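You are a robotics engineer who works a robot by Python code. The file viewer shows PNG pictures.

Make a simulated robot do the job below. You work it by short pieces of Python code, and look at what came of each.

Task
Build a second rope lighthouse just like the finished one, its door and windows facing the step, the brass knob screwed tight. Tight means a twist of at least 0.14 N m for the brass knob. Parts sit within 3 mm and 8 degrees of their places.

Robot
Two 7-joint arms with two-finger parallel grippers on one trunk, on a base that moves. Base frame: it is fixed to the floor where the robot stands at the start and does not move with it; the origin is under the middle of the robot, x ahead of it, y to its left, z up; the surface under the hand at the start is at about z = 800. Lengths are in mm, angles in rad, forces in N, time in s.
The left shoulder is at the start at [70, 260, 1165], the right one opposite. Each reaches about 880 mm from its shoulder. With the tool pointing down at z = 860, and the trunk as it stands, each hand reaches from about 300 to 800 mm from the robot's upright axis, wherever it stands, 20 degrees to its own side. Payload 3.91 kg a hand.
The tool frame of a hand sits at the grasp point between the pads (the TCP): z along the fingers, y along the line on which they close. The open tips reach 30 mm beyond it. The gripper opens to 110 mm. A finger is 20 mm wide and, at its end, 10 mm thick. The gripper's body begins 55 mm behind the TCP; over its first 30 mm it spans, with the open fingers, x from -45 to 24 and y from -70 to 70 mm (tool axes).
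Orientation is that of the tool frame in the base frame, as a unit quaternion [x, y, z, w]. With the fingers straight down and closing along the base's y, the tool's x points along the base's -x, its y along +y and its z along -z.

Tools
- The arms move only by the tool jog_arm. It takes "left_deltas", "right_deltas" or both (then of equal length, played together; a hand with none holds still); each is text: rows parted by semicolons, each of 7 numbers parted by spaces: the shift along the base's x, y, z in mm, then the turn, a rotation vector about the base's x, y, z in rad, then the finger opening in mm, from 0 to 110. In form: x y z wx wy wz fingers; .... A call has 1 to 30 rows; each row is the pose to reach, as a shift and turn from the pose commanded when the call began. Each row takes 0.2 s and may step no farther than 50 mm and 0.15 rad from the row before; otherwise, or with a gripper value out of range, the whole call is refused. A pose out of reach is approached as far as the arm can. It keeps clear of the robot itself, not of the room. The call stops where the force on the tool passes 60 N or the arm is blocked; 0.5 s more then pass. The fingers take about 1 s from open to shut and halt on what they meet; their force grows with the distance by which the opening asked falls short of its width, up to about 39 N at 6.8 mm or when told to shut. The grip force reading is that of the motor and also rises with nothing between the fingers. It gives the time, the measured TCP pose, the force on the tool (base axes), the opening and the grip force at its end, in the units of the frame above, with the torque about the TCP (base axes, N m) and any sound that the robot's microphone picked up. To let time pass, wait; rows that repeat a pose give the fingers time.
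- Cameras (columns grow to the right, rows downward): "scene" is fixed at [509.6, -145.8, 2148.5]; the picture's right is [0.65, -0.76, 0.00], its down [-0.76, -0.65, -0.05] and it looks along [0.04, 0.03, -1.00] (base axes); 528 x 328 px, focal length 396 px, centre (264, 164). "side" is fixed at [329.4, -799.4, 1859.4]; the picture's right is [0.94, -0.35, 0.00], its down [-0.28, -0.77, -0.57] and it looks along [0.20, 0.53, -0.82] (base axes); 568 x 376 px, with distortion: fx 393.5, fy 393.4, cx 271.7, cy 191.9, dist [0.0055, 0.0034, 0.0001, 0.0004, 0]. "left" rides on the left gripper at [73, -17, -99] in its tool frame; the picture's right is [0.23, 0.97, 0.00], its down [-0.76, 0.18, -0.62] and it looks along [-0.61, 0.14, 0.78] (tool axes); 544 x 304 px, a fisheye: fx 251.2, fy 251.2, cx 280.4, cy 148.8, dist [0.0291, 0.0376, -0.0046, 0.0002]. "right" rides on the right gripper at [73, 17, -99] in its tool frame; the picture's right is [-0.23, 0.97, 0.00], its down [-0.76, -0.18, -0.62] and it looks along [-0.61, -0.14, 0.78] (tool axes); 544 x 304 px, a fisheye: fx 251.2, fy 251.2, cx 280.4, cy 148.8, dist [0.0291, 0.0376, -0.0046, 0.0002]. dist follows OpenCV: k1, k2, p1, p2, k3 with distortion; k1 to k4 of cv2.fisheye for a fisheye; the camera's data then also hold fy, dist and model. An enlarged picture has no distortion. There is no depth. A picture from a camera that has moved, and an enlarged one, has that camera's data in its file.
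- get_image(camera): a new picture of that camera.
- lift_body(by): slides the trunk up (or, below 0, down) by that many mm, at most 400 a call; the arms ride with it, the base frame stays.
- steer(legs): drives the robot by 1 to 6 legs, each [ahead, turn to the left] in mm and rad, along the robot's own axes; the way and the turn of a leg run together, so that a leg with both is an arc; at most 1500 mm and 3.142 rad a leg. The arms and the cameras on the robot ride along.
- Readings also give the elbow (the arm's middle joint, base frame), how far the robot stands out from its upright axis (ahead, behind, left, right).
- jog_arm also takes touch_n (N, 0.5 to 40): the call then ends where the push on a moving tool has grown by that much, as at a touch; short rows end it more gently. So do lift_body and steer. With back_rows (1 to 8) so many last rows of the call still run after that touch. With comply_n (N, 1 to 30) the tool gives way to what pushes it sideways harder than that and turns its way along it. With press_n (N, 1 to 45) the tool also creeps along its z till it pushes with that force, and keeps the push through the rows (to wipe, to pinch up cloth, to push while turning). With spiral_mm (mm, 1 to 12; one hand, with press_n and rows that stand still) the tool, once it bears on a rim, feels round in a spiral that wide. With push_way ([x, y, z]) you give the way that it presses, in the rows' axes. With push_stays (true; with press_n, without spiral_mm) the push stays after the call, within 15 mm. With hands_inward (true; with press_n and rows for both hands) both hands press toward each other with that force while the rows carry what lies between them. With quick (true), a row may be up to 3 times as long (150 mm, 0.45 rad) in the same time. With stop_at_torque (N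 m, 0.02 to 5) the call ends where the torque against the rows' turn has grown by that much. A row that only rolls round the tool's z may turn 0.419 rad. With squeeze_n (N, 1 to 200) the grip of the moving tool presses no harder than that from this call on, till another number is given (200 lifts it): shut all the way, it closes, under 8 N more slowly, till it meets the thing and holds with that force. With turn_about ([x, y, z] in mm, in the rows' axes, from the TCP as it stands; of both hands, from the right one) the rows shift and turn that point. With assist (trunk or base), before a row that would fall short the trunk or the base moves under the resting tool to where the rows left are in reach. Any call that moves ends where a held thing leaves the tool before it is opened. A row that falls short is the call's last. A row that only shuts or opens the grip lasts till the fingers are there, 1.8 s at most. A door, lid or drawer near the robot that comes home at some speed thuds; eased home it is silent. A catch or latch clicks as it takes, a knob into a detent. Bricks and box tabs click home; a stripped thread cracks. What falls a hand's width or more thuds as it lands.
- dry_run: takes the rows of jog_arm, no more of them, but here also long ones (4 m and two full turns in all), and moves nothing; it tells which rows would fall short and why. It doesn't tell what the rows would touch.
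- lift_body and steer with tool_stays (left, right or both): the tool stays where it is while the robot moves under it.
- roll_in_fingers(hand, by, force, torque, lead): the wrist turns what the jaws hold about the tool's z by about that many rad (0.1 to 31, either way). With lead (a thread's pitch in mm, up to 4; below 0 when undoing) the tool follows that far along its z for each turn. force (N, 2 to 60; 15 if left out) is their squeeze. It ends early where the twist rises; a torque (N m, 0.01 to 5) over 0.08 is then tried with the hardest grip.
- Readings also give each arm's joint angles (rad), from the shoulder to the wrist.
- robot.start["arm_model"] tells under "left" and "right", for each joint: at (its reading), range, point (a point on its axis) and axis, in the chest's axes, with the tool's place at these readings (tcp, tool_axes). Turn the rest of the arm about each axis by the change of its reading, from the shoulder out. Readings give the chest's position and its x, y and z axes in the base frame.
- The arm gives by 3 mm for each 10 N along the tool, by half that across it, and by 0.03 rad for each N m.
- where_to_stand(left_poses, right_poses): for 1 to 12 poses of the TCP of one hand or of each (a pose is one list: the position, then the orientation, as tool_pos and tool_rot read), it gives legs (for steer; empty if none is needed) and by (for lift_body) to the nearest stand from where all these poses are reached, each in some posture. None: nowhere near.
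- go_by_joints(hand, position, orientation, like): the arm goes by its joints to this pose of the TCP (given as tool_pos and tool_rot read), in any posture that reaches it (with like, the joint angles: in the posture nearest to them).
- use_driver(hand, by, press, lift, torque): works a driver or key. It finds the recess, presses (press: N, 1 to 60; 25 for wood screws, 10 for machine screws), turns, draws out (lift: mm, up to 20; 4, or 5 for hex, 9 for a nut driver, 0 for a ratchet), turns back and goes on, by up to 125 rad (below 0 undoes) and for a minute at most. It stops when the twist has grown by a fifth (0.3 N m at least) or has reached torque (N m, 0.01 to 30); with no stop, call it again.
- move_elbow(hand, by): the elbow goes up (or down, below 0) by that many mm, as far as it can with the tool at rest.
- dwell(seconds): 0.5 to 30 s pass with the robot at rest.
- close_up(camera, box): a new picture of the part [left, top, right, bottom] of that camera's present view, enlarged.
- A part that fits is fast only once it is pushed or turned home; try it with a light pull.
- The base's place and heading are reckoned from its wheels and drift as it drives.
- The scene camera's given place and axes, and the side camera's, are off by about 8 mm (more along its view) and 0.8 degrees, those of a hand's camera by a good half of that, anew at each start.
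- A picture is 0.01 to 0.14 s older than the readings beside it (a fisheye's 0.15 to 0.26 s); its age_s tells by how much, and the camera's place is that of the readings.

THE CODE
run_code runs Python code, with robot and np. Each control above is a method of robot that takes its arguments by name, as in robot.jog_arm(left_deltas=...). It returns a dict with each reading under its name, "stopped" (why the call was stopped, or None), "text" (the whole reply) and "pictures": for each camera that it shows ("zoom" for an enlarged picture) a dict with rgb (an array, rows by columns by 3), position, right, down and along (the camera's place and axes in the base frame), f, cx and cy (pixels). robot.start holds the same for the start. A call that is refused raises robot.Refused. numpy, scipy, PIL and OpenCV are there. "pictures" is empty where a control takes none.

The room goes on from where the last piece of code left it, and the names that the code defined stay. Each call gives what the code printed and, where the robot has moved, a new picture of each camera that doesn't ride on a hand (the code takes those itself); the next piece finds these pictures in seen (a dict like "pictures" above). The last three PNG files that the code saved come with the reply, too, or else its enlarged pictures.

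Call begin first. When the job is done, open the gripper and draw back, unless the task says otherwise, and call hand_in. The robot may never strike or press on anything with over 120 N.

Request:
begin()

```text
The code runs in /workdir/runs/start0.
time: 0.0
left_tool_pos: [314.9, 35.4, 1142.6]
left_tool_rot: [0.0, 1.0, 0.0, 0.0]
left_force: [-0.6, 0.3, -0.1]
left_wrist_torque: [0.0, 0.0, 0.01]
left_width: 110.0
left_grasp_force: 0.1
left_joint angles: [2.367, 0.154, -1.513, 2.182, -1.183, 0.726, -2.512]
left_elbow: [334.6, 288.1, 1435.2]
right_tool_pos: [364.6, -374.2, 1074.1]
right_tool_rot: [0.0, 1.0, -0.001, 0.001]
right_force: [0.1, -0.2, 0.1]
right_wrist_torque: [0.01, 0.0, -0.02]
right_width: 109.9
right_grasp_force: 0.1
right_joint angles: [-0.222, 2.543, 0.187, 2.347, -0.731, 0.517, 2.796]
right_elbow: [169.8, -466.5, 1465.6]
trunk travel left (down, up): [-675.0, 265.0]
robot x, y, heading: [-2.9, -2.8, 0.004]
stands out: [414.0, 284.0, 356.0, 546.0]
chest position: [0.2, 0.0, 1164.7]
chest axes: [[1.0, 0.0, -0.0001], [0.0, 1.0, 0.0001], [0.0001, -0.0001, 1.0]]
at 0 s; pictures: scene, side
```

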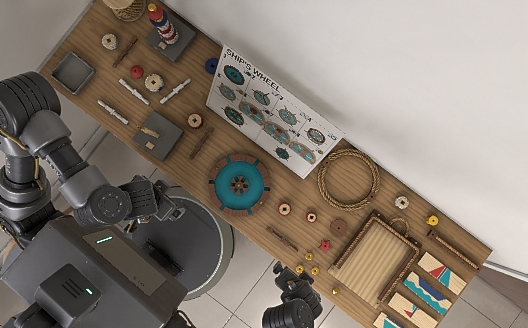

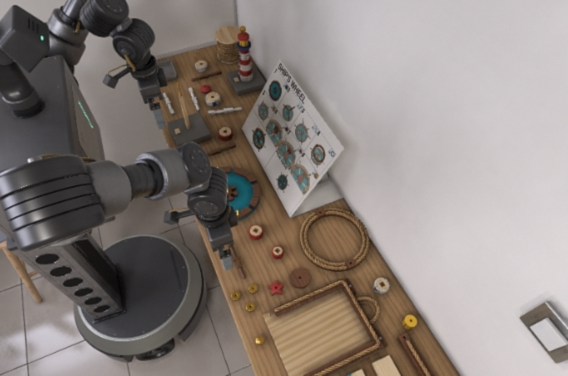

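```python
from PIL import Image
import json
def save(p,name):
    Image.fromarray(p['rgb']).save(name)
print(robot.start.keys())
r=robot.close_up(camera='scene', box=[40,0,230,170])
print(r['text'])
save(r['pictures']['zoom'],'a.png')
r=robot.close_up(camera='side', box=[150,15,290,165])
save(r['pictures']['zoom'],'b.png')
r=robot.close_up(camera='scene', box=[190,30,360,190])
save(r['pictures']['zoom'],'c.png')
print({k:v for k,v in r['pictures']['zoom'].items() if k!='rgb'})
print(robot.start['arm_model'])
```

```text
dict_keys(['stopped', 'text', 'time', 'left_tool_pos', 'left_tool_rot', 'left_force', 'left_wrist_torque', 'left_width', 'left_grasp_force', 'left_joint angles', 'left_elbow', 'right_tool_pos', 'right_tool_rot', 'right_force', 'right_wrist_torque', 'right_width', 'right_grasp_force', 'right_joint angles', 'right_elbow', 'trunk travel left (down, up)', 'robot x, y, heading', 'stands out', 'chest position', 'chest axes', 'pictures', 'arm_model'])
1.93 times; it has an f, cx and cy of its own
{'position': array([ 509.6, -145.8, 2148.5]), 'right': array([ 0.6518, -0.7584,  0.    ]), 'down': array([-0.7573, -0.6509, -0.0528]), 'along': array([ 0.0401,  0.0344, -0.9986]), 'f': 810.8, 'cx': 241.4, 'cy': 274.7, 'age_s': 0.111}
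{'left': {'at': [2.36632, 0.15341, -1.51268, 2.18131, -1.18421, 0.72641, -2.51101], 'range': [[-1.15192, 2.96706], [-0.40143, 2.56563], [-2.56563, 2.56563], [0.03491, 2.51327], [-1.46608, 1.46608], [-2.00713, 2.00713], [-3.00197, 3.00197]], 'point': [[69.9, 188.0, 0.1], [69.9, 260.3, 0.0], [148.4, 277.7, 80.2], [333.6, 287.6, 271.8], [272.7, 66.0, 226.9], [314.4, 35.7, 169.0], [314.4, 35.7, 114.0]], 'axis': [[0.0, -1.0, 0.0001], [-0.7143, 0.0001, 0.6999], [-0.6916, -0.1529, -0.7059], [0.7193, -0.0574, -0.6923], [-0.6041, 0.4403, -0.6642], [0.5889, 0.8082, 0.0001], [0.0, -0.0001, 1.0]], 'slides': [False, False, False, False, False, False, False], 'tcp': [314.4, 35.7, -21.0], 'tool_axes': [[-1.0, -0.0009, 0.0], [-0.0009, 1.0, 0.0001], [0.0, 0.0001, -1.0]]}, 'right': {'at': [-0.22148, 2.54364, 0.18692, 2.34799, -0.73164, 0.51749, 2.79689], 'range': [[-1.15192, 2.96706], [-0.40143, 2.56563], [-2.56563, 2.56563], [0.03491, 2.51327], [-1.46608, 1.46608], [-2.00713, 2.00713], [-3.00197, 3.00197]], 'point': [[69.9, -187.6, 0.1], [69.9, -260.0, 0.1], [90.5, -323.9, 91.7], [169.0, -468.2, 301.7], [327.2, -360.3, 167.0], [363.3, -373.3, 99.7], [363.3, -373.3, 44.7]], 'axis': [[0.0, -1.0, 0.0001], [-0.9756, 0.0, 0.2196], [0.1815, -0.5628, 0.8064], [-0.0599, 0.8122, 0.5803], [0.8178, -0.2935, 0.4951], [0.3379, 0.9412, -0.0003], [0.0004, -0.0005, -1.0]], 'slides': [False, False, False, False, False, False, False], 'tcp': [363.4, -373.4, -90.3], 'tool_axes': [[-1.0, 0.0, -0.0004], [0.0, 1.0, -0.0005], [0.0004, -0.0005, -1.0]]}}
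at 0 s; pictures: a.png, b.png, c.png
```

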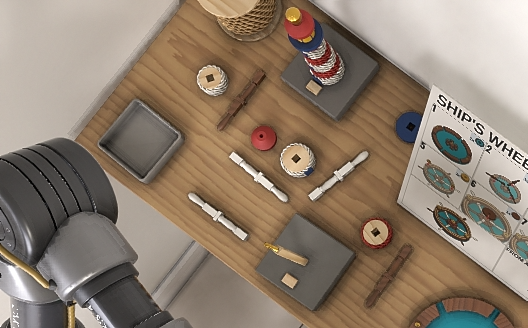

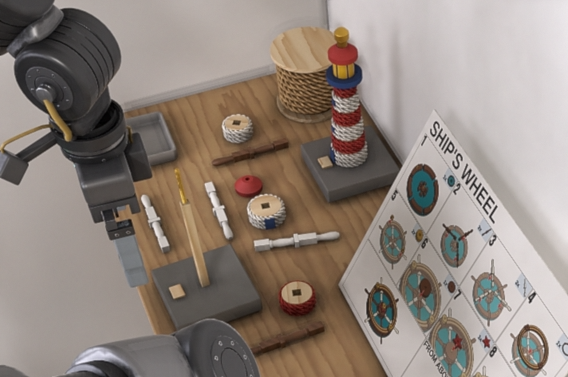

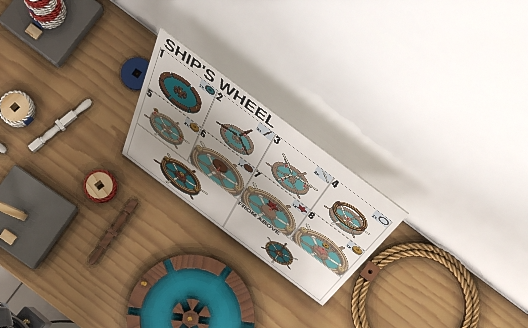

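```python
def zoom(cam,box,name,scale=None):
    r=robot.close_up(camera=cam, box=box)
    p=r['pictures']['zoom']
    im=Image.fromarray(p['rgb'])
    if scale: im=im.resize((int(im.width*scale),int(im.height*scale)),Image.LANCZOS)
    im.save(name)
    return p
p=zoom('side',[215,20,275,95],'a.png',2)
p=zoom('scene',[260,190,350,300],'b.png',2)
p=zoom('scene',[330,140,500,328],'c.png',2)
```

```text
at 0 s; pictures: a.png, b.png, c.png
```

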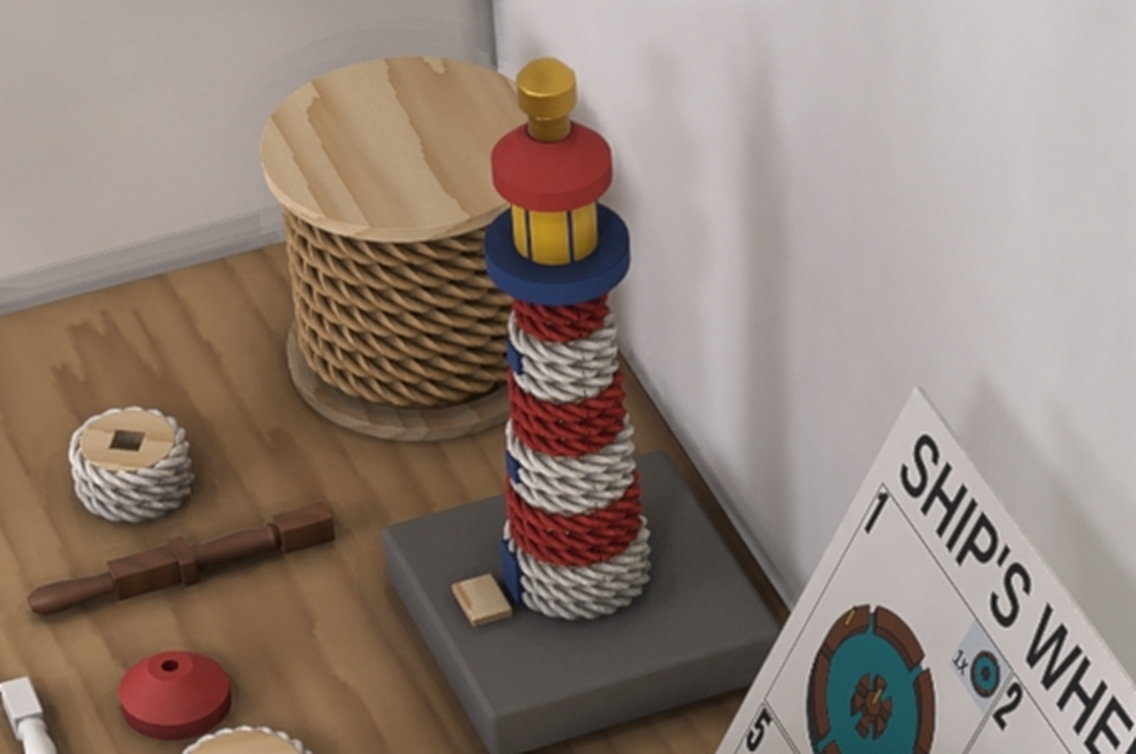

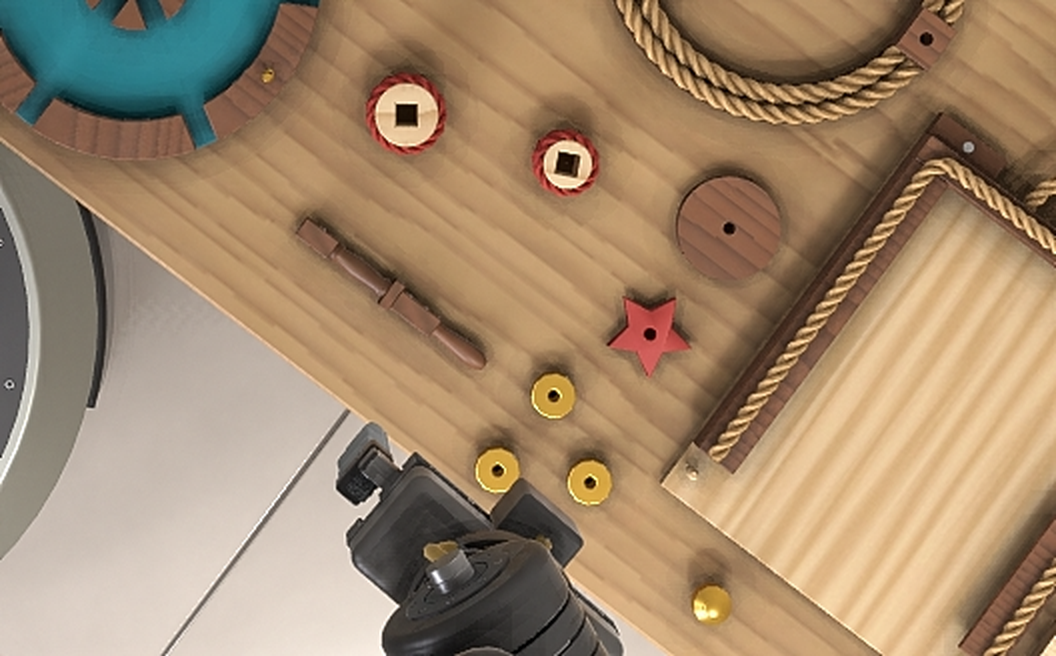

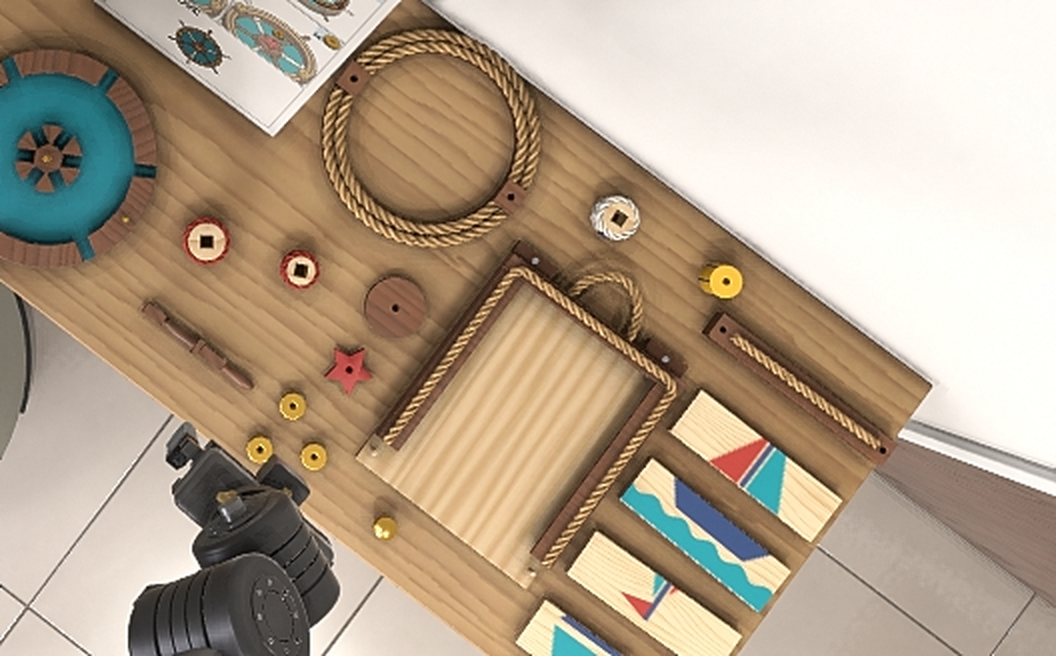

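```python
import cv2
from scipy.spatial.transform import Rotation as Rot
def ray(p,u,v):
    if p.get('model','') and 'fish' in str(p.get('model')):
        K=np.array([[p['f'],0,p['cx']],[0,p.get('fy',p['f']),p['cy']],[0,0,1.]])
        xy=cv2.fisheye.undistortPoints(np.array([[[u,v]]],float),K,np.array(p['dist'],float))[0,0]
    elif 'dist' in p:
        K=np.array([[p['f'],0,p['cx']],[0,p.get('fy',p['f']),p['cy']],[0,0,1.]])
        xy=cv2.undistortPoints(np.array([[[u,v]]],float),K,np.array(p['dist'],float))[0,0]
    else:
        xy=((u-p['cx'])/p['f'],(v-p['cy'])/p['f'])
    d=np.array(p['right'])*xy[0]+np.array(p['down'])*xy[1]+np.array(p['along'])
    return np.array(p['position'],float),d/np.linalg.norm(d)
def onz(p,u,v,z):
    o,d=ray(p,u,v); return o+d*(z-o[2])/d[2]
sc=robot.start['pictures']['scene']; sd=robot.start['pictures']['side']
print({k:v for k,v in sd.items() if k!='rgb'})
for n,(u,v,z) in dict(base=(158,137,820),w1=(154,82,825),w2=(109,41,825),roof=(136,72,815),r1=(195,120,825),gal=(212,66,810),model=(171,38,820),r2=(285,209,825),r3=(311,217,820),w3=(402,202,825),lant=(432,220,825),knob=(335,291,820),tl=(37,70,800),tr=(491,250,800),edge=(260,243,800),board1=(207,104,800),board2=(303,178,800)).items():
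    print(n,onz(sc,u,v,z).round())
for c in ['left','right']:
    r=robot.get_image(camera=c); p=r['pictures'][c]; save(p,c+'.png'); print({k:v for k,v in p.items() if k!='rgb'})
```

```text
{'position': array([ 329.4, -799.4, 1859.4]), 'right': array([ 0.9385, -0.3454,  0.    ]), 'down': array([-0.2844, -0.7728, -0.5674]), 'along': array([ 0.196 ,  0.5325, -0.8234]), 'f': 393.5, 'cx': 271.7, 'cy': 191.9, 'fy': 393.4, 'dist': array([0.0055, 0.0034, 0.0001, 0.0004, 0.    ]), 'model': 'radial', 'age_s': 0.111}
base [399. 231. 820.]
w1 [531. 364. 825.]
w2 [537. 574. 825.]
roof [517. 437. 815.]
r1 [524. 173. 825.]
gal [703. 255. 810.]
model [683. 423. 820.]
r2 [ 495. -251.  825.]
r3 [ 531. -335.  820.]
w3 [ 766. -532.  825.]
lant [ 786. -646.  825.]
knob [ 397. -552.  820.]
tl [299. 708. 800.]
tr [ 843. -870.  800.]
edge [ 352. -263.  800.]
board1 [593. 184. 800.]
board2 [ 614. -231.  800.]
{'position': array([ 241. ,   18.8, 1241.8]), 'right': array([-0.2286,  0.9735,  0.0014]), 'down': array([0.7618, 0.1781, 0.6228]), 'along': array([ 0.6061,  0.1434, -0.7823]), 'f': 251.2, 'cx': 280.4, 'cy': 148.8, 'fy': 251.2, 'dist': array([ 0.0291,  0.0376, -0.0046,  0.0002]), 'model': 'fisheye', 'age_s': 0.186}
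{'position': array([ 289.6, -357.2, 1174.2]), 'right': array([2.262e-01, 9.741e-01, 9.000e-04]), 'down': array([ 0.7603, -0.1771,  0.625 ]), 'along': array([ 0.6089, -0.1407, -0.7806]), 'f': 251.2, 'cx': 280.4, 'cy': 148.8, 'fy': 251.2, 'dist': array([ 0.0291,  0.0376, -0.0046,  0.0002]), 'model': 'fisheye', 'age_s': 0.216}
at 0 s; pictures: left.png, right.png
```

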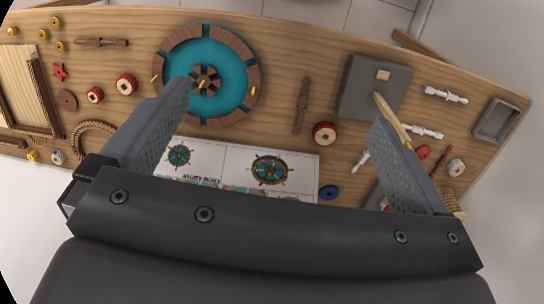

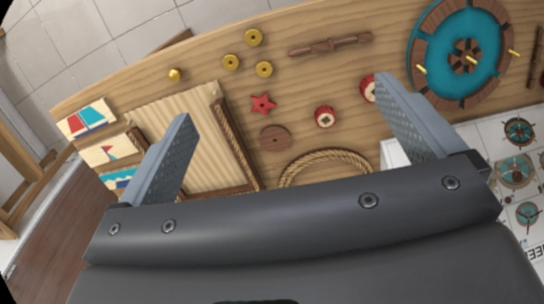

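```python
import time
pa=zoom('scene',[120,100,200,170],'a.png',2)
pb=zoom('side',[160,75,230,155],'b.png',2)
pc=zoom('left',[320,40,450,170],'c.png',2)
for p in (pa,pb,pc): print({k:v for k,v in p.items() if k!='rgb'}, p['rgb'].shape)
```

```text
{'position': array([ 509.6, -145.8, 2148.5]), 'right': array([ 0.6518, -0.7584,  0.    ]), 'down': array([-0.7573, -0.6509, -0.0528]), 'along': array([ 0.0401,  0.0344, -0.9986]), 'f': 1853.4, 'cx': 751.3, 'cy': 299.9, 'age_s': 0.111} (328, 528, 3)
{'position': array([ 329.4, -799.4, 1859.4]), 'right': array([ 0.9385, -0.3454,  0.    ]), 'down': array([-0.2844, -0.7728, -0.5674]), 'along': array([ 0.196 ,  0.5325, -0.8234]), 'f': 1852.7, 'cx': 645.0, 'cy': 550.2, 'age_s': 0.111} (377, 568, 3)
{'position': array([ 241. ,   18.8, 1241.8]), 'right': array([-0.2286,  0.9735,  0.0014]), 'down': array([0.7618, 0.1781, 0.6228]), 'along': array([ 0.6061,  0.1434, -0.7823]), 'f': 811.2, 'cx': -129.5, 'cy': 448.4, 'age_s': 0.186} (544, 544, 3)
at 0 s; pictures: a.png, b.png, c.png
```

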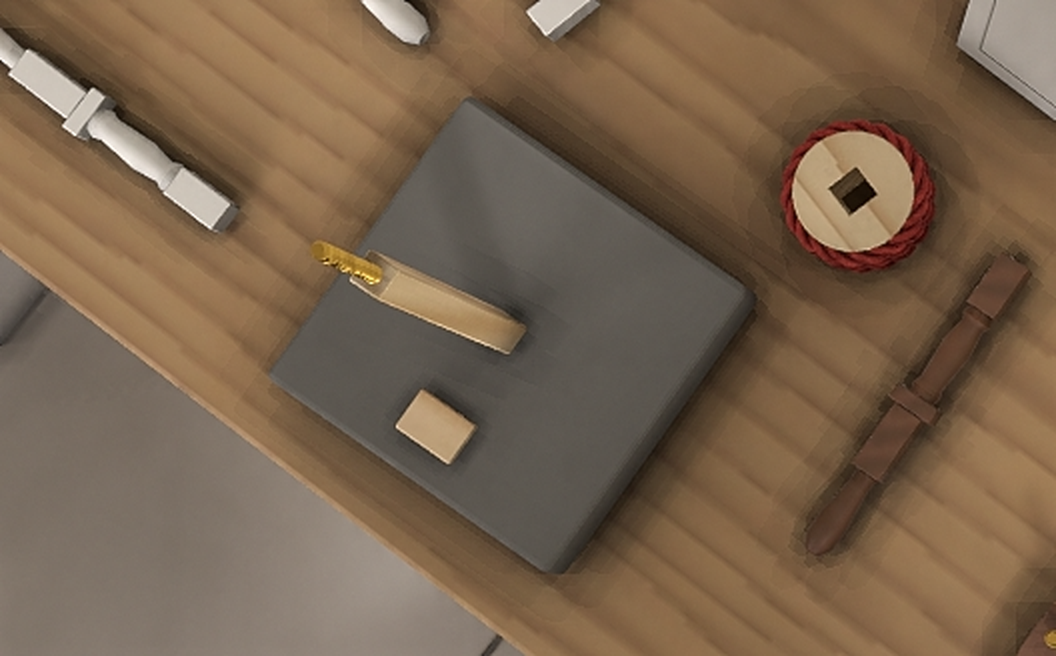

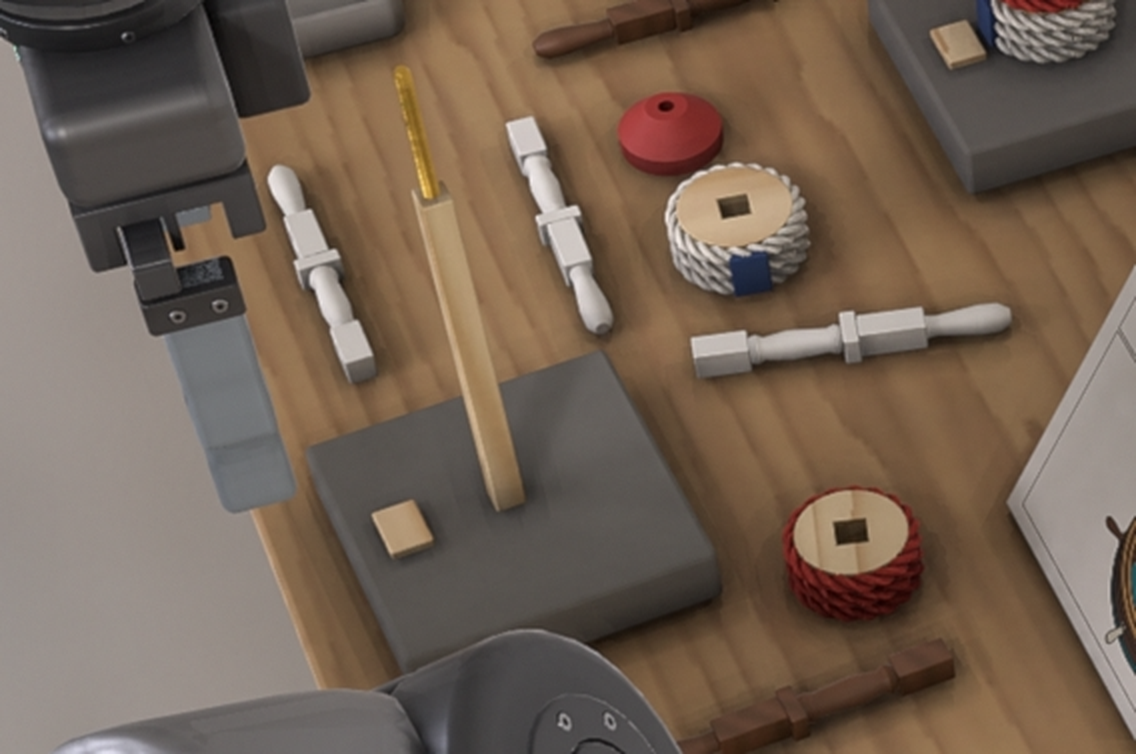

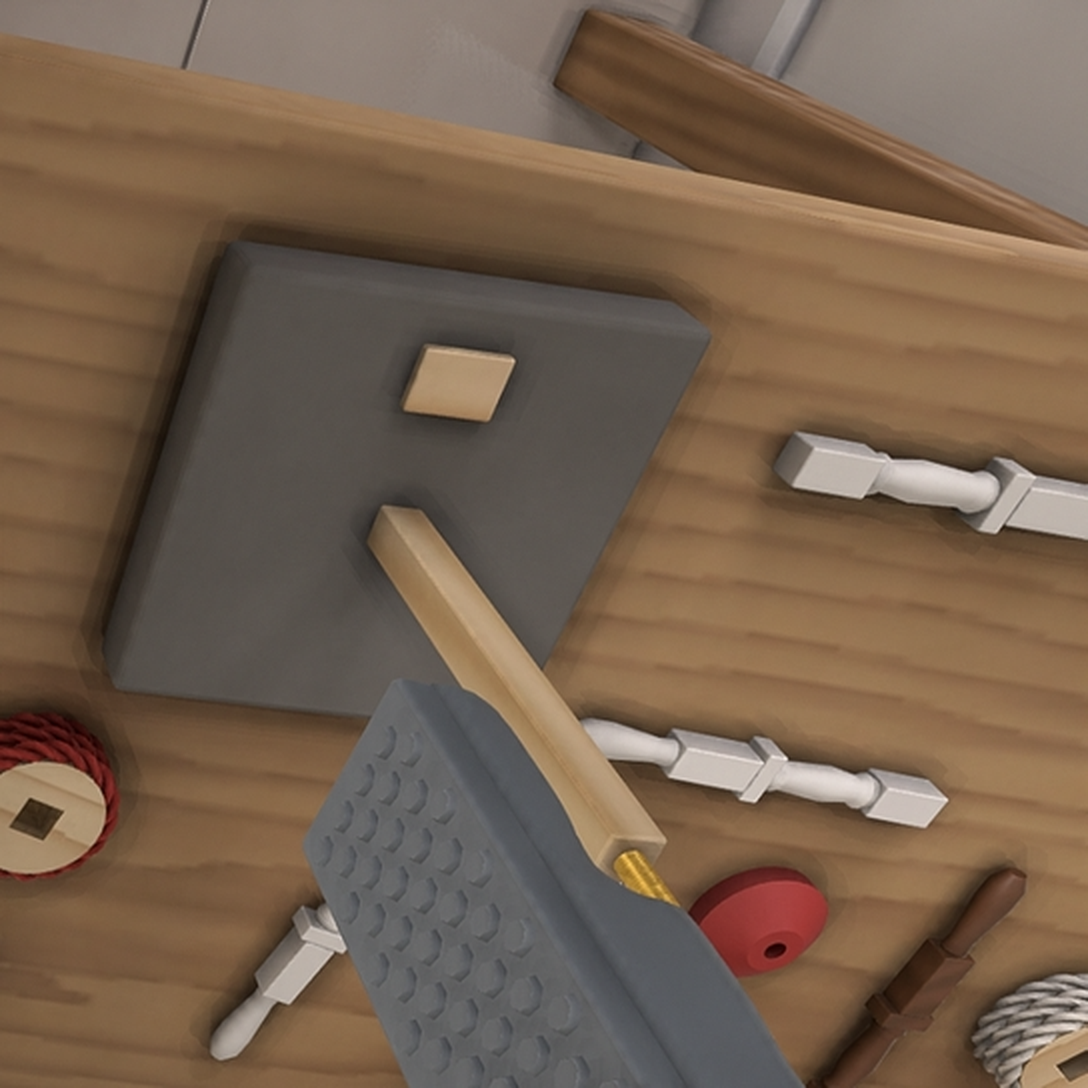

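```python
def tri(obs):
    A=np.zeros((3,3));b=np.zeros(3);rs=[]
    for p,u,v in obs:
        o,d=ray(p,u,v); M=np.eye(3)-np.outer(d,d); A+=M;b+=M@o; rs.append((o,M))
    x=np.linalg.solve(A,b)
    return x.round(1),[round(float(np.linalg.norm(M@(x-o))),1) for o,M in rs]
h=lambda u:(u+0.5)/2-0.5
print('tip',tri([(pa,h(320),h(250)),(pb,h(402),h(70))]))
print('sq top',tri([(pa,h(372),h(273)),(pb,h(431),h(195)),(pc,h(628),h(862))]))
print('step',tri([(pa,h(435),h(426)),(pb,h(402),h(527)),(pc,h(459),h(385))]))
print('r1',tri([(pa,h(852),h(191)),(pb,h(850),h(531)),(pc,h(34),h(819))]))
print('corner far left',tri([(pa,h(468),h(98)),(pb,h(602),h(352))]))
print('corner near left',tri([(pa,h(272),h(376)),(pb,h(308),h(450)),(pc,h(695),h(337))]))
print('corner far right',tri([(pa,h(743),h(292)),(pb,h(715),h(556)),(pc,h(115),h(688))]))
for u,v in [(468,98),(272,376),(743,292),(552,570)]: print(onz(pa,h(u),h(v),835).round(1))
```

```text
tip (array([ 396.4,  236.5, 1027.7]), [4.6, 4.6])
sq top (array([395.9, 238.9, 974.6]), [5.7, 4.9, 4.3])
step (array([354.8, 235.7, 823.3]), [6.9, 4.3, 4.2])
r1 (array([516.1, 178.3, 818.6]), [6.7, 5.7, 2.1])
corner far left (array([451.2, 304. , 818.9]), [5.9, 5.9])
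corner near left (array([329.8, 292. , 819.9]), [6.2, 4.6, 3.2])
corner far right (array([463.7, 184.3, 818.8]), [6.1, 4.9, 3.2])
[457.5 297.2 835. ]
[337.3 283.9 835. ]
[469.2 176.6 835. ]
[350.4 162.5 835. ]
at 0 s; pictures: none, as the robot has not moved
```

```python
S=dict(robot.start)
W={'left':110.,'right':110.}
def upd(r):
    for k,v in r.items():
        if k not in('pictures','text'): S[k]=v
    return r
def pos(h): return np.array(S[h+'_tool_pos'],float)
def rot(h): return Rot.from_quat(S[h+'_tool_rot'])
def RT(psi,th,roll=0):
    psi=np.radians(psi);th=np.radians(th)
    z=np.array([np.sin(th)*np.cos(psi),np.sin(th)*np.sin(psi),-np.cos(th)])
    x=np.array([np.cos(th)*np.cos(psi),np.cos(th)*np.sin(psi),np.sin(th)])
    return Rot.from_matrix(np.c_[x,np.cross(z,x),z])*Rot.from_rotvec([0,0,np.radians(roll)])
def fmt(rows): return '; '.join(' '.join('%.4f'%v for v in r) for r in rows)
def mkrows(d,rv,w,step=35,astep=0.12,minrows=1):
    d=np.array(d,float);rv=np.array(rv,float)
    n=int(max(minrows,np.ceil(np.linalg.norm(d)/step),np.ceil(np.linalg.norm(rv)/astep)))
    return [list(d*i/n)+list(rv*i/n)+[w] for i in range(1,n+1)]
def rep(h,r=None):
    print(h,'pos',pos(h).round(1),'F',S[h+'_force'],'T',S[h+'_wrist_torque'],'w',S[h+'_width'],'g',S[h+'_grasp_force'],'q',S[h+'_joint angles'],'elb',S[h+'_elbow'],'stop:',S.get('stopped'))
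def jog(h,d=(0,0,0),rv=(0,0,0),w=None,step=35,astep=0.12,minrows=1,hold=0,**kw):
    if w is not None: W[h]=float(w)
    rows=mkrows(d,rv,W[h],step,astep,minrows)
    rows+= [rows[-1]]*hold
    assert len(rows)<=30,len(rows)
    r=upd(robot.jog_arm(**{h+'_deltas':fmt(rows)},**kw))
    if r['stopped']: print('STOPPED:',r['stopped'])
    return r
def goto(h,p=None,R=None,w=None,**kw):
    d=np.zeros(3) if p is None else np.array(p,float)-pos(h)
    rv=np.zeros(3) if R is None else (R*rot(h).inv()).as_rotvec()
    r=jog(h,d,rv,w,**kw)
    if p is not None and not r['stopped']:
        e=np.linalg.norm(np.array(p)-pos(h))
        ea=0 if R is None else (R*rot(h).inv()).magnitude()
        if e>3 or ea>0.03: print('SHORT',round(e,1),round(ea,3),r['text'][:300])
    return r
def dry(h,p,R):
    d=np.array(p,float)-pos(h); rv=(R*rot(h).inv()).as_rotvec()
    r=robot.dry_run(**{h+'_deltas':fmt(mkrows(d,rv,W[h],50,0.15))})
    return r['text']
def snap(h,name=None,scale=2):
    r=robot.get_image(camera=h); p=r['pictures'][h]
    p['tp']=pos(h) if h in W else None; p['tr']=rot(h) if h in W else None
    if name:
        im=Image.fromarray(p['rgb']); im.resize((im.width*scale,im.height*scale),Image.LANCZOS).save(name)
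    return p
r=jog('left',rv=(0,0,3.14),astep=0.25); print(r['text'])
r=jog('right',rv=(0,0,3.14),astep=0.25); rep('right')
p=snap('left','a.png'); p=snap('right','b.png')
```

```text
time: 3.0
left_tool_pos: [314.5, 35.1, 1142.5]
left_tool_rot: [1.0, 0.004, -0.001, 0.001]
left_force: [-0.9, 0.3, -0.1]
left_wrist_torque: [0.01, 0.01, 0.05]
left_width: 110.0
left_grasp_force: 0.0
left_joint angles: [2.328, 0.15, -1.464, 2.182, -1.239, 0.719, 0.635]
left_elbow: [343.2, 288.0, 1429.7]
right_tool_pos: [364.8, -374.3, 1073.9]
right_tool_rot: [0.0, 1.0, -0.001, 0.001]
right_force: [-0.5, 0.2, -0.2]
right_wrist_torque: [-0.01, 0.0, -0.01]
right_width: 109.9
right_grasp_force: 0.1
right_joint angles: [-0.223, 2.543, 0.187, 2.347, -0.731, 0.515, 2.796]
right_elbow: [168.9, -467.4, 1468.3]
left joints allow a turn about the tool's z of: [3.665, -2.269]
trunk travel left (down, up): [-675.0, 265.0]
robot x, y, heading: [-2.9, -2.8, 0.004]
stands out: [425.0, 284.0, 357.0, 546.0]
chest position: [0.3, 0.4, 1165.0]
chest axes: [[1.0, 0.0, -0.0002], [0.0, 1.0, 0.0001], [0.0002, -0.0001, 1.0]]
right pos [ 364.9 -374.1 1073.9] F [0.3, 0.6, -0.5] T [-0.01, -0.02, 0.02] w 109.9 g 0.1 q [-0.304, 2.363, 0.443, 2.347, -1.009, 0.525, -0.337] elb [179.7, -516.3, 1423.4] stop: None
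at 6 s; pictures: scene, side, a.png, b.png
```

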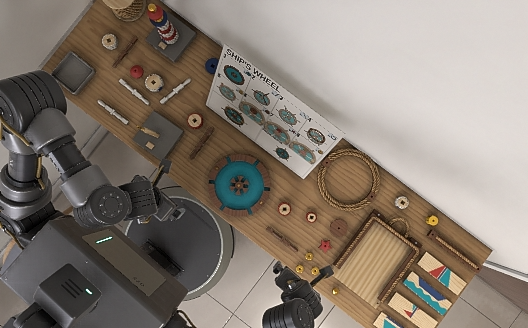

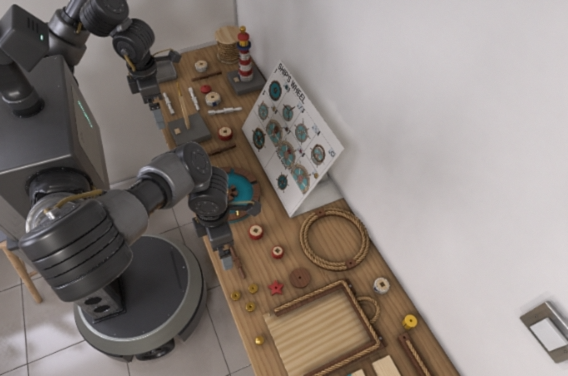

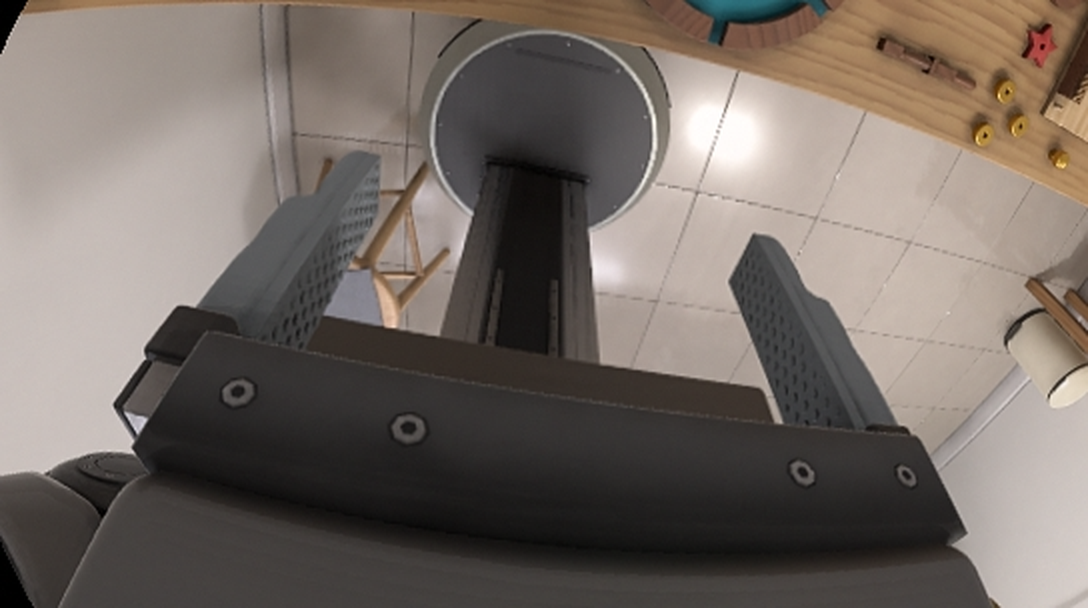

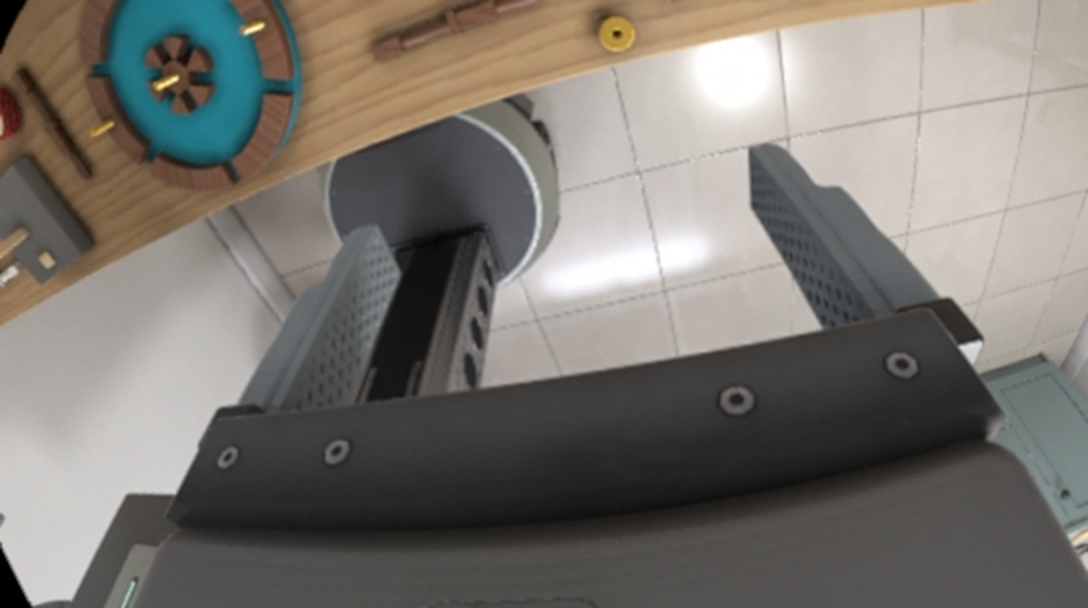

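```python
from scipy.optimize import least_squares
AM=robot.start['arm_model']
def fk(h,q,chest=None,pts=False):
    m=AM[h]; R=np.eye(3); t=np.zeros(3); P=[]
    for i in range(7):
        a=np.array(m['axis'][i]);p=np.array(m['point'][i])
        P.append(R@p+t)
        Ri=Rot.from_rotvec(a/np.linalg.norm(a)*(q[i]-m['at'][i])).as_matrix()
        t=R@(p-Ri@p)+t; R=R@Ri
    c=np.array(S['chest position'] if chest is None else chest,float)
    tcp=R@np.array(m['tcp'])+t+c
    Rt=R@np.array(m['tool_axes']).T
    if pts: return tcp,Rt,np.array(P)+c
    return tcp,Rt
def ik(h,p,R,q0=None,chest=None,wreg=2.0):
    rg=np.array(AM[h]['range']); q0=np.array(S[h+'_joint angles'] if q0 is None else q0,float)
    mid=rg.mean(1); half=(rg[:,1]-rg[:,0])/2
    def f(q):
        t,Rt=fk(h,q,chest)
        return np.r_[t-p,200*(Rot.from_matrix(Rt)*R.inv()).as_rotvec(),wreg*((q-mid)/half)**3]
    s=least_squares(f,np.clip(q0,rg[:,0]+.02,rg[:,1]-.02),bounds=(rg[:,0]+.01,rg[:,1]-.01))
    t,Rt,P=fk(h,s.x,chest,True)
    return s.x.round(2),round(float(np.linalg.norm(s.fun[:6])),1),P[3].round()
for h_ in ['left','right']:
    t,Rt,P=fk(h_,S[h_+'_joint angles'],pts=True); print(t.round(1),pos(h_),P[3].round())
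p=snap('left')
for u,v in [(146,66),(145,20),(148,95)]: print('wall',onz(p,u,v,0).round())
print('boardtop',tri([(sc,224,45),(sd,279,59)]),tri([(sc,343,136),(sd,345,148)]))
print('boardbot',tri([(sc,207,104),(sd,241,129)]),tri([(sc,303,178),(sd,291,217)]))
print('model top',tri([(sc,152,7),(sd,242.5,28)]))
for psi in [-90,-60,-30,0]:
    for z in [835,1060]:
        print('L',psi,z,ik('left',np.array([397,236,z]),RT(psi,50),q0=[1,1.2,-0.5,1.8,0,0.3,0]))
for psi in [0,30,60,90]:
    for z in [835,1060]:
        print('R',psi,z,ik('right',np.array([397,236,z]),RT(psi,50),q0=[1,1.2,0.5,1.8,0,0.3,0]))
```

```text
[ 313.9   35.7 1143. ] [ 314.4   35.2 1142.5] [ 343.  286. 1428.]
[ 363.8 -372.9 1073.7] [ 364.9 -374.1 1073.9] [ 180. -516. 1423.]
wall [-179.  679.   -0.]
wall [ 78. 683.  -0.]
wall [-362.  675.    0.]
boardtop (array([ 727.4,  196. , 1059.5]), [6.3, 6.3]) (array([ 750.9, -222.2, 1067.5]), [2.1, 2.1])
boardbot (array([582.9, 187. , 798.7]), [10.2, 10.2]) (array([ 608.7, -229.4,  806.3]), [5.1, 5.1])
model top (array([ 680.2,  434.1, 1035. ]), [7.4, 7.4])
L -90 835 (array([ 0.97,  1.15, -1.36,  2.07, -0.74,  0.24, -2.33]), 0.0, array([ 224.,  594., 1069.]))
L -90 1060 (array([ 1.66,  1.24, -1.39,  2.28, -0.89,  0.54, -1.79]), 0.0, array([ 219.,  609., 1184.]))
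L -60 835 (array([ 0.49,  1.2 , -0.95,  2.3 , -0.56, -0.26, -2.04]), 0.0, array([ 162.,  605., 1034.]))
L -60 1060 (array([ 2.59,  1.19, -2.56,  2.5 , -0.44,  0.06, -1.35]), 7.1, array([ 174.,  606., 1285.]))
L -30 835 (array([ 0.25,  1.09, -0.85,  2.47, -0.36, -0.89, -1.89]), 0.0, array([139., 585., 982.]))
L -30 1060 (array([ 2.61,  0.99, -2.56,  2.5 , -0.51, -0.16, -0.82]), 58.0, array([ 205.,  567., 1345.]))
L 0 835 (array([ 1.53,  0.56, -2.56,  2.5 , -0.13, -1.67, -0.66]), 5.0, array([ 398.,  448., 1127.]))
L 0 1060 (array([-0.62,  2.56,  0.89,  2.5 , -0.99, -0.19,  0.18]), 84.3, array([ 278.,  450., 1421.]))
R 0 835 (array([ 0.83, -0.39, -1.64,  1.48, -0.06, -1.83, -1.45]), 13.9, array([317., -87., 935.]))
R 0 1060 (array([-1.14,  2.56,  1.33,  2.43, -0.46, -0.47, -0.29]), 310.4, array([ 375., -444., 1297.]))
R 30 835 (array([ 0.82, -0.25, -1.54,  1.65, -0.32, -1.51, -1.63]), 0.0, array([ 333., -137.,  921.]))
R 30 1060 (array([ 1.98, -0.39, -1.55,  1.81, -1.34, -0.52,  0.1 ]), 27.9, array([ 379.,  -87., 1302.]))
R 60 835 (array([ 0.93, -0.12, -1.47,  1.71, -0.66, -0.98, -1.66]), 0.0, array([ 369., -185.,  944.]))
R 60 1060 (array([ 1.94, -0.24, -1.62,  1.88, -0.92, -0.48, -0.51]), 0.0, array([ 407., -141., 1294.]))
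R 90 835 (array([ 1.11, -0.06, -1.55,  1.58, -0.68, -0.34, -1.88]), 0.0, array([ 408., -204., 1001.]))
R 90 1060 (array([ 1.74, -0.08, -1.53,  1.77, -0.73, -0.1 , -1.26]), 0.0, array([ 439., -198., 1229.]))
at 6 s; pictures: none, as the robot has not moved
```

```python
rng=np.random.default_rng(0)
def margin(h,q):
    rg=np.array(AM[h]['range']); return float(np.min(np.minimum(q-rg[:,0],rg[:,1]-q)))
def iks(h,p,R,chest=None,n=8):
    rg=np.array(AM[h]['range']); out=[]
    for i in range(n):
        q0=rg[:,0]+(rg[:,1]-rg[:,0])*(0.15+0.7*rng.random(7))
        q,e,el=ik(h,np.array(p,float),R,q0,chest)
        if e<1 and not any(np.abs(q-o[0]).max()<0.15 for o in out): out.append((q,round(margin(h,q),2),el))
    return out
t0=time.time()
for ch in [(0,0,1365),(-130,0,1265)]:
  for psi in [-60,-30,0]:
    for z in [835,1060]:
        print('L',ch,psi,z,iks('left',[397,236,z],RT(psi,50),chest=ch,n=4))
print(time.time()-t0)
```

```text
L (0, 0, 1365) -60 835 [(array([ 0.53,  0.98, -1.52,  1.75, -0.04, -0.05, -2.41]), 0.59, array([ 191.,  556., 1161.]))]
L (0, 0, 1365) -60 1060 [(array([ 0.6 ,  1.24, -1.  ,  2.35, -0.59, -0.26, -1.95]), 0.16, array([ 167.,  609., 1252.]))]
L (0, 0, 1365) -30 835 [(array([ 0.33,  0.91, -1.48,  1.88,  0.4 , -0.49, -2.34]), 0.63, array([ 155.,  540., 1123.]))]
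L (0, 0, 1365) -30 1060 []
L (0, 0, 1365) 0 835 [(array([ 0.12,  0.66, -1.34,  1.88,  0.98, -0.82, -2.61]), 0.39, array([ 116.,  468., 1051.]))]
L (0, 0, 1365) 0 1060 []
L (-130, 0, 1265) -60 835 [(array([ 0.85,  0.94, -1.41,  1.69, -0.39,  0.  , -2.18]), 0.82, array([ 129.,  548., 1104.])), (array([ 1.48,  0.03,  2.56,  1.55,  1.42, -0.43, -1.29]), 0.01, array([ 313.,  290., 1204.]))]
L (-130, 0, 1265) -60 1060 [(array([ 1.3 ,  1.1 , -1.31,  2.06, -0.77,  0.  , -1.71]), 0.45, array([ 134.,  583., 1219.]))]
L (-130, 0, 1265) -30 835 [(array([ 1.48, -0.12,  2.56,  1.81,  1.34, -0.96, -1.  ]), 0.01, array([ 313.,  230., 1204.])), (array([ 0.63,  0.91, -1.27,  1.9 , -0.16, -0.58, -1.98]), 0.61, array([  97.,  542., 1065.]))]
L (-130, 0, 1265) -30 1060 [(array([ 1.4 ,  1.04, -1.45,  2.29, -0.85, -0.59, -1.12]), 0.22, array([ 155.,  571., 1232.]))]
L (-130, 0, 1265) 0 835 [(array([ 0.68,  0.78, -1.51,  1.95,  0.36, -1.14, -1.95]), 0.56, array([ 125.,  504., 1040.])), (array([-0.06, -0.17,  0.05,  1.96,  0.12, -1.02,  2.87]), 0.13, array([-50., 198., 891.]))]
L (-130, 0, 1265) 0 1060 [(array([ 2.02,  0.45, -2.3 ,  2.38, -1.16, -0.91,  0.31]), 0.13, array([ 265.,  405., 1398.]))]
5.126598119735718
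at 6 s; pictures: none, as the robot has not moved
```

```python
r=upd(robot.lift_body(by=130)); rep('left'); rep('right')
print(dry('left',[480,250,1130],RT(0,25)))
print(dry('left',[480,330,1120],RT(-40,35)))
```

```text
left pos [ 314.8   35.3 1273. ] F [0.6, -0.5, 0.9] T [-0.02, 0.01, 0.01] w 110.0 g 0.0 q [2.342, 0.152, -1.473, 2.178, -1.229, 0.73, 0.628] elb [337.2, 287.3, 1558.9] stop: None
right pos [ 364.1 -375.3 1203. ] F [-1.0, 0.1, 0.5] T [-0.04, 0.01, -0.01] w 109.9 g 0.1 q [-0.3, 2.353, 0.461, 2.344, -1.03, 0.538, -0.337] elb [178.5, -516.5, 1545.7] stop: None
every row is in reach
every row is in reach
at 8 s; pictures: scene, side
```

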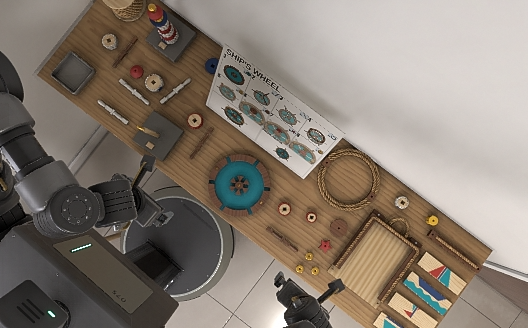

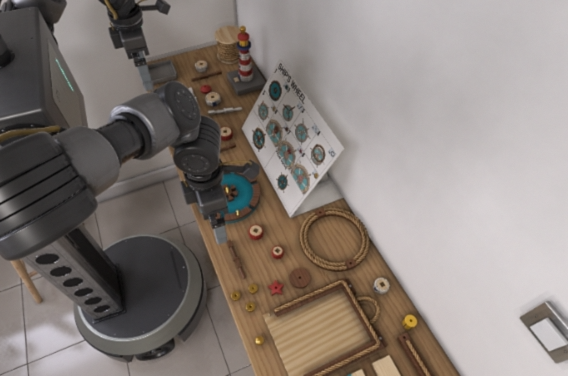

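```python
goto('left',[440,150,1220],RT(-10,10)); rep('left')
goto('left',[500,280,1140],RT(-10,30)); rep('left')
SV={'left':[],'right':[]}
p=snap('left','a.png'); SV['left'].append(p)
```

```text
left pos [ 439.9  151.2 1220.6] F [-0.4, 0.0, 0.1] T [0.01, 0.01, -0.01] w 110.0 g 0.1 q [2.316, 0.429, -1.869, 2.19, -1.196, 0.387, 0.021] elb [336.6, 393.2, 1528.4] stop: None
left pos [ 498.6  280.6 1139.5] F [-0.7, -0.3, -0.6] T [-0.01, 0.0, -0.03] w 110.0 g 0.0 q [2.129, 0.833, -2.023, 2.323, -1.147, -0.251, -0.307] elb [311.0, 519.9, 1428.7] stop: None
at 12 s; pictures: scene, side, a.png
```

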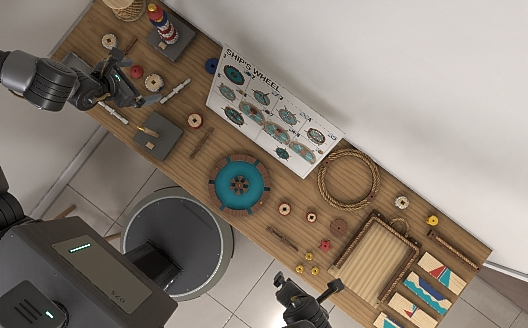

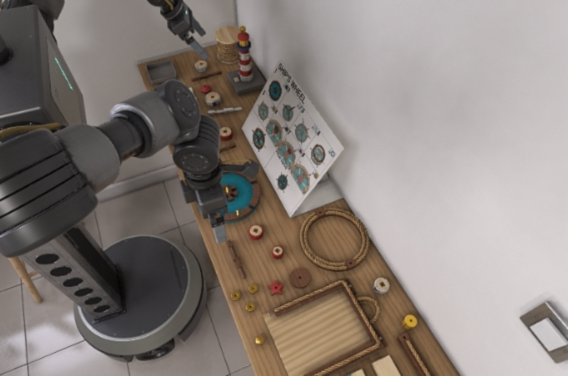

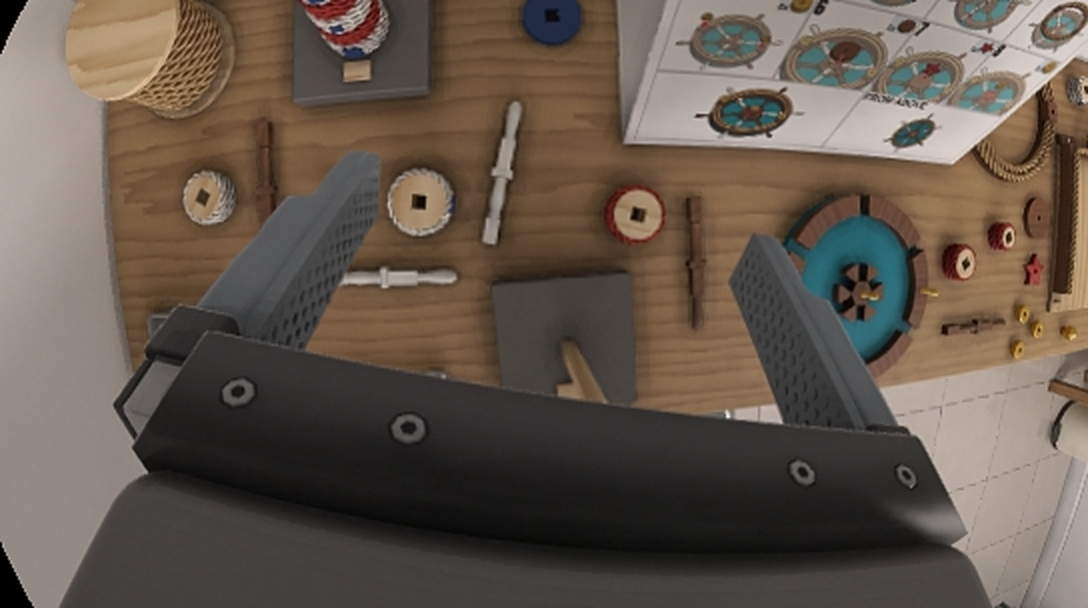

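```python
for u,v in [(107,150),(118,300),(130,370)]: print('table left edge',onz(p,h(u),h(v),795).round())
poses=[([560,330,1130],10,45),([560,400,1120],0,55),([570,280,1150],35,25),([500,200,1120],-10,45),([470,170,1120],-45,35),([450,100,1110],-70,25),([470,230,1100],-25,20)]
for i,(pp,psi,th) in enumerate(poses):
    t=dry('left',pp,RT(psi,th))
    if 'every row' not in t: print(i,t); continue
    goto('left',pp,RT(psi,th),hold=1); rep('left')
    SV['left'].append(snap('left'))
    if S['left_elbow'][1]>600: print('elbow far out'); break
def sheet(ps,name,cols=2):
    H,Wd=ps[0]['rgb'].shape[:2]; rows=(len(ps)+cols-1)//cols
    im=np.zeros((rows*H,cols*Wd,3),np.uint8)
    for i,p in enumerate(ps): im[(i//cols)*H:(i//cols+1)*H,(i%cols)*Wd:(i%cols+1)*Wd]=p['rgb']
    Image.fromarray(im).save(name)
sheet(SV['left'],'a.png')
```

```text
table left edge [598. 726. 795.]
table left edge [437. 720. 795.]
table left edge [359. 716. 795.]
left pos [ 560.8  327.8 1130.8] F [0.3, 0.1, -0.2] T [-0.04, 0.01, -0.01] w 110.0 g 0.1 q [2.058, 0.791, -2.11, 2.225, -1.199, -0.632, -0.037] elb [330.1, 509.9, 1415.9] stop: None
left pos [ 559.6  398.8 1119.5] F [-0.1, 0.3, -0.2] T [0.03, 0.02, 0.01] w 110.0 g 0.0 q [1.906, 1.23, -2.03, 2.215, -0.71, -0.731, -0.88] elb [222.4, 610.0, 1332.4] stop: None
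elbow far out
at 16 s; pictures: scene, side, a.png
```

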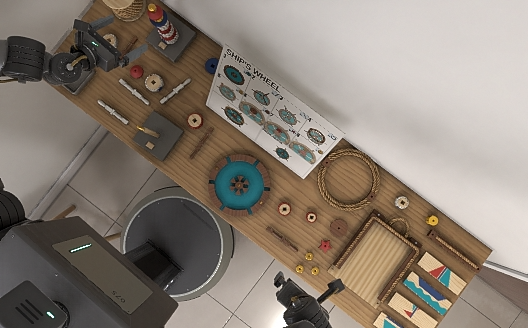

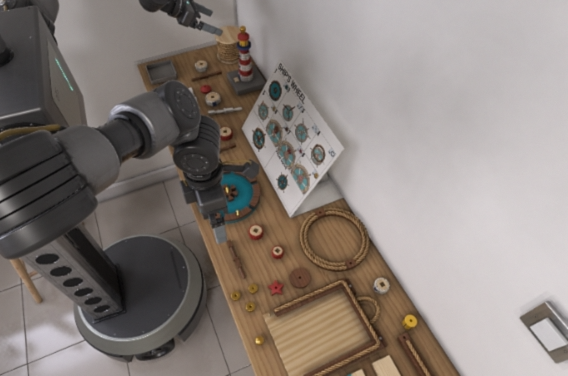

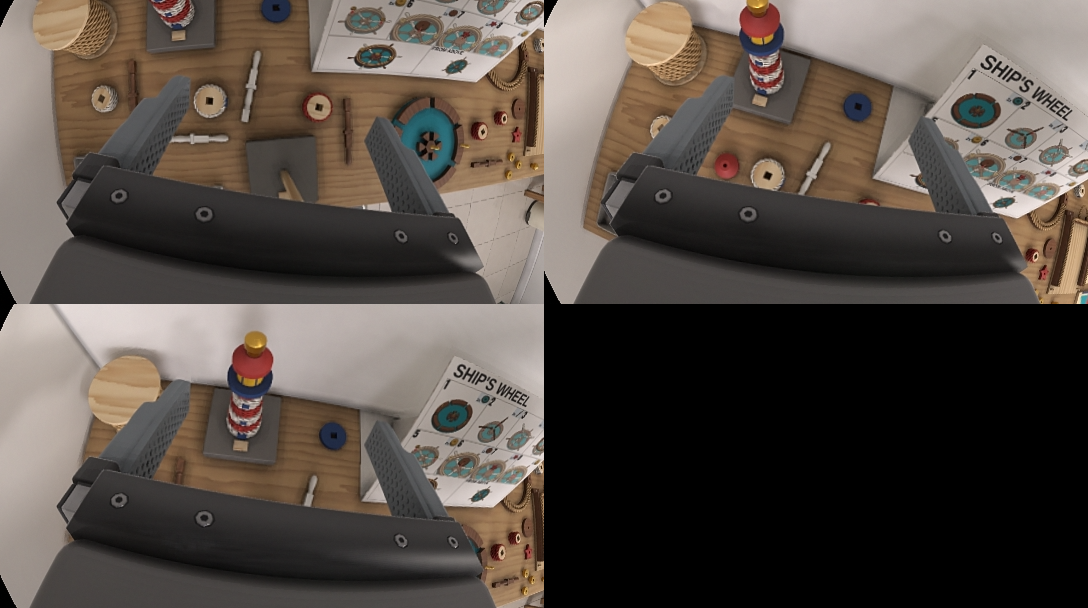

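```python
pm1=zoom('left',[190,15,310,165],'a.png',2)
for i,(pp,psi,th) in enumerate(poses[2:]):
    t=dry('left',pp,RT(psi,th))
    if 'every row' not in t: print(i,t); continue
    goto('left',pp,RT(psi,th),hold=1); rep('left')
    SV['left'].append(snap('left'))
sheet(SV['left'][3:],'b.png')
```

```text
left pos [ 570.   281.6 1149.4] F [-1.1, -0.2, 0.1] T [0.02, 0.0, 0.01] w 110.0 g 0.0 q [2.152, 0.466, -2.157, 1.899, -1.293, -0.009, 0.38] elb [370.7, 406.8, 1472.7] stop: None
left pos [ 500.3  200.7 1121.7] F [0.1, -0.7, 0.1] T [-0.02, -0.01, 0.0] w 110.0 g 0.0 q [2.063, 0.52, -2.115, 2.457, -1.148, -0.724, 0.115] elb [379.8, 423.1, 1439.5] stop: None
left pos [ 470.7  168.2 1120. ] F [0.1, -0.7, -0.2] T [0.02, -0.02, 0.01] w 110.0 g 0.1 q [1.967, 0.775, -1.918, 2.367, -0.883, -0.276, -0.827] elb [340.8, 505.1, 1395.2] stop: None
left pos [ 448.5  102.5 1109.7] F [0.5, 0.2, 0.3] T [0.0, -0.01, 0.0] w 110.0 g 0.1 q [1.951, 0.552, -1.894, 2.236, -0.885, -0.016, -1.101] elb [385.7, 431.8, 1411.5] stop: None
SHORT 3.0 0.004 time: 25.1
left_tool_pos: [469.4, 228.0, 1102.2]
left_tool_rot: [0.962, -0.212, 0.169, 0.039]
left_force: [0.4, 0.2, -0.6]
left_wrist_torque: [-0.01, -0.02, -0.01]
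left_width: 110.0
left_grasp_force: 0.0
left_joint angles: [2.053, 0.707, -2.026, 2.302, -1.077, -0.127, -0.457]
left_elbow: [347.8, 483
left pos [ 469.4  228.  1102.2] F [0.4, 0.2, -0.6] T [-0.01, -0.02, -0.01] w 110.0 g 0.0 q [2.053, 0.707, -2.026, 2.302, -1.077, -0.127, -0.457] elb [347.8, 483.0, 1422.6] stop: None
at 25 s; pictures: scene, side, a.png, b.png
```

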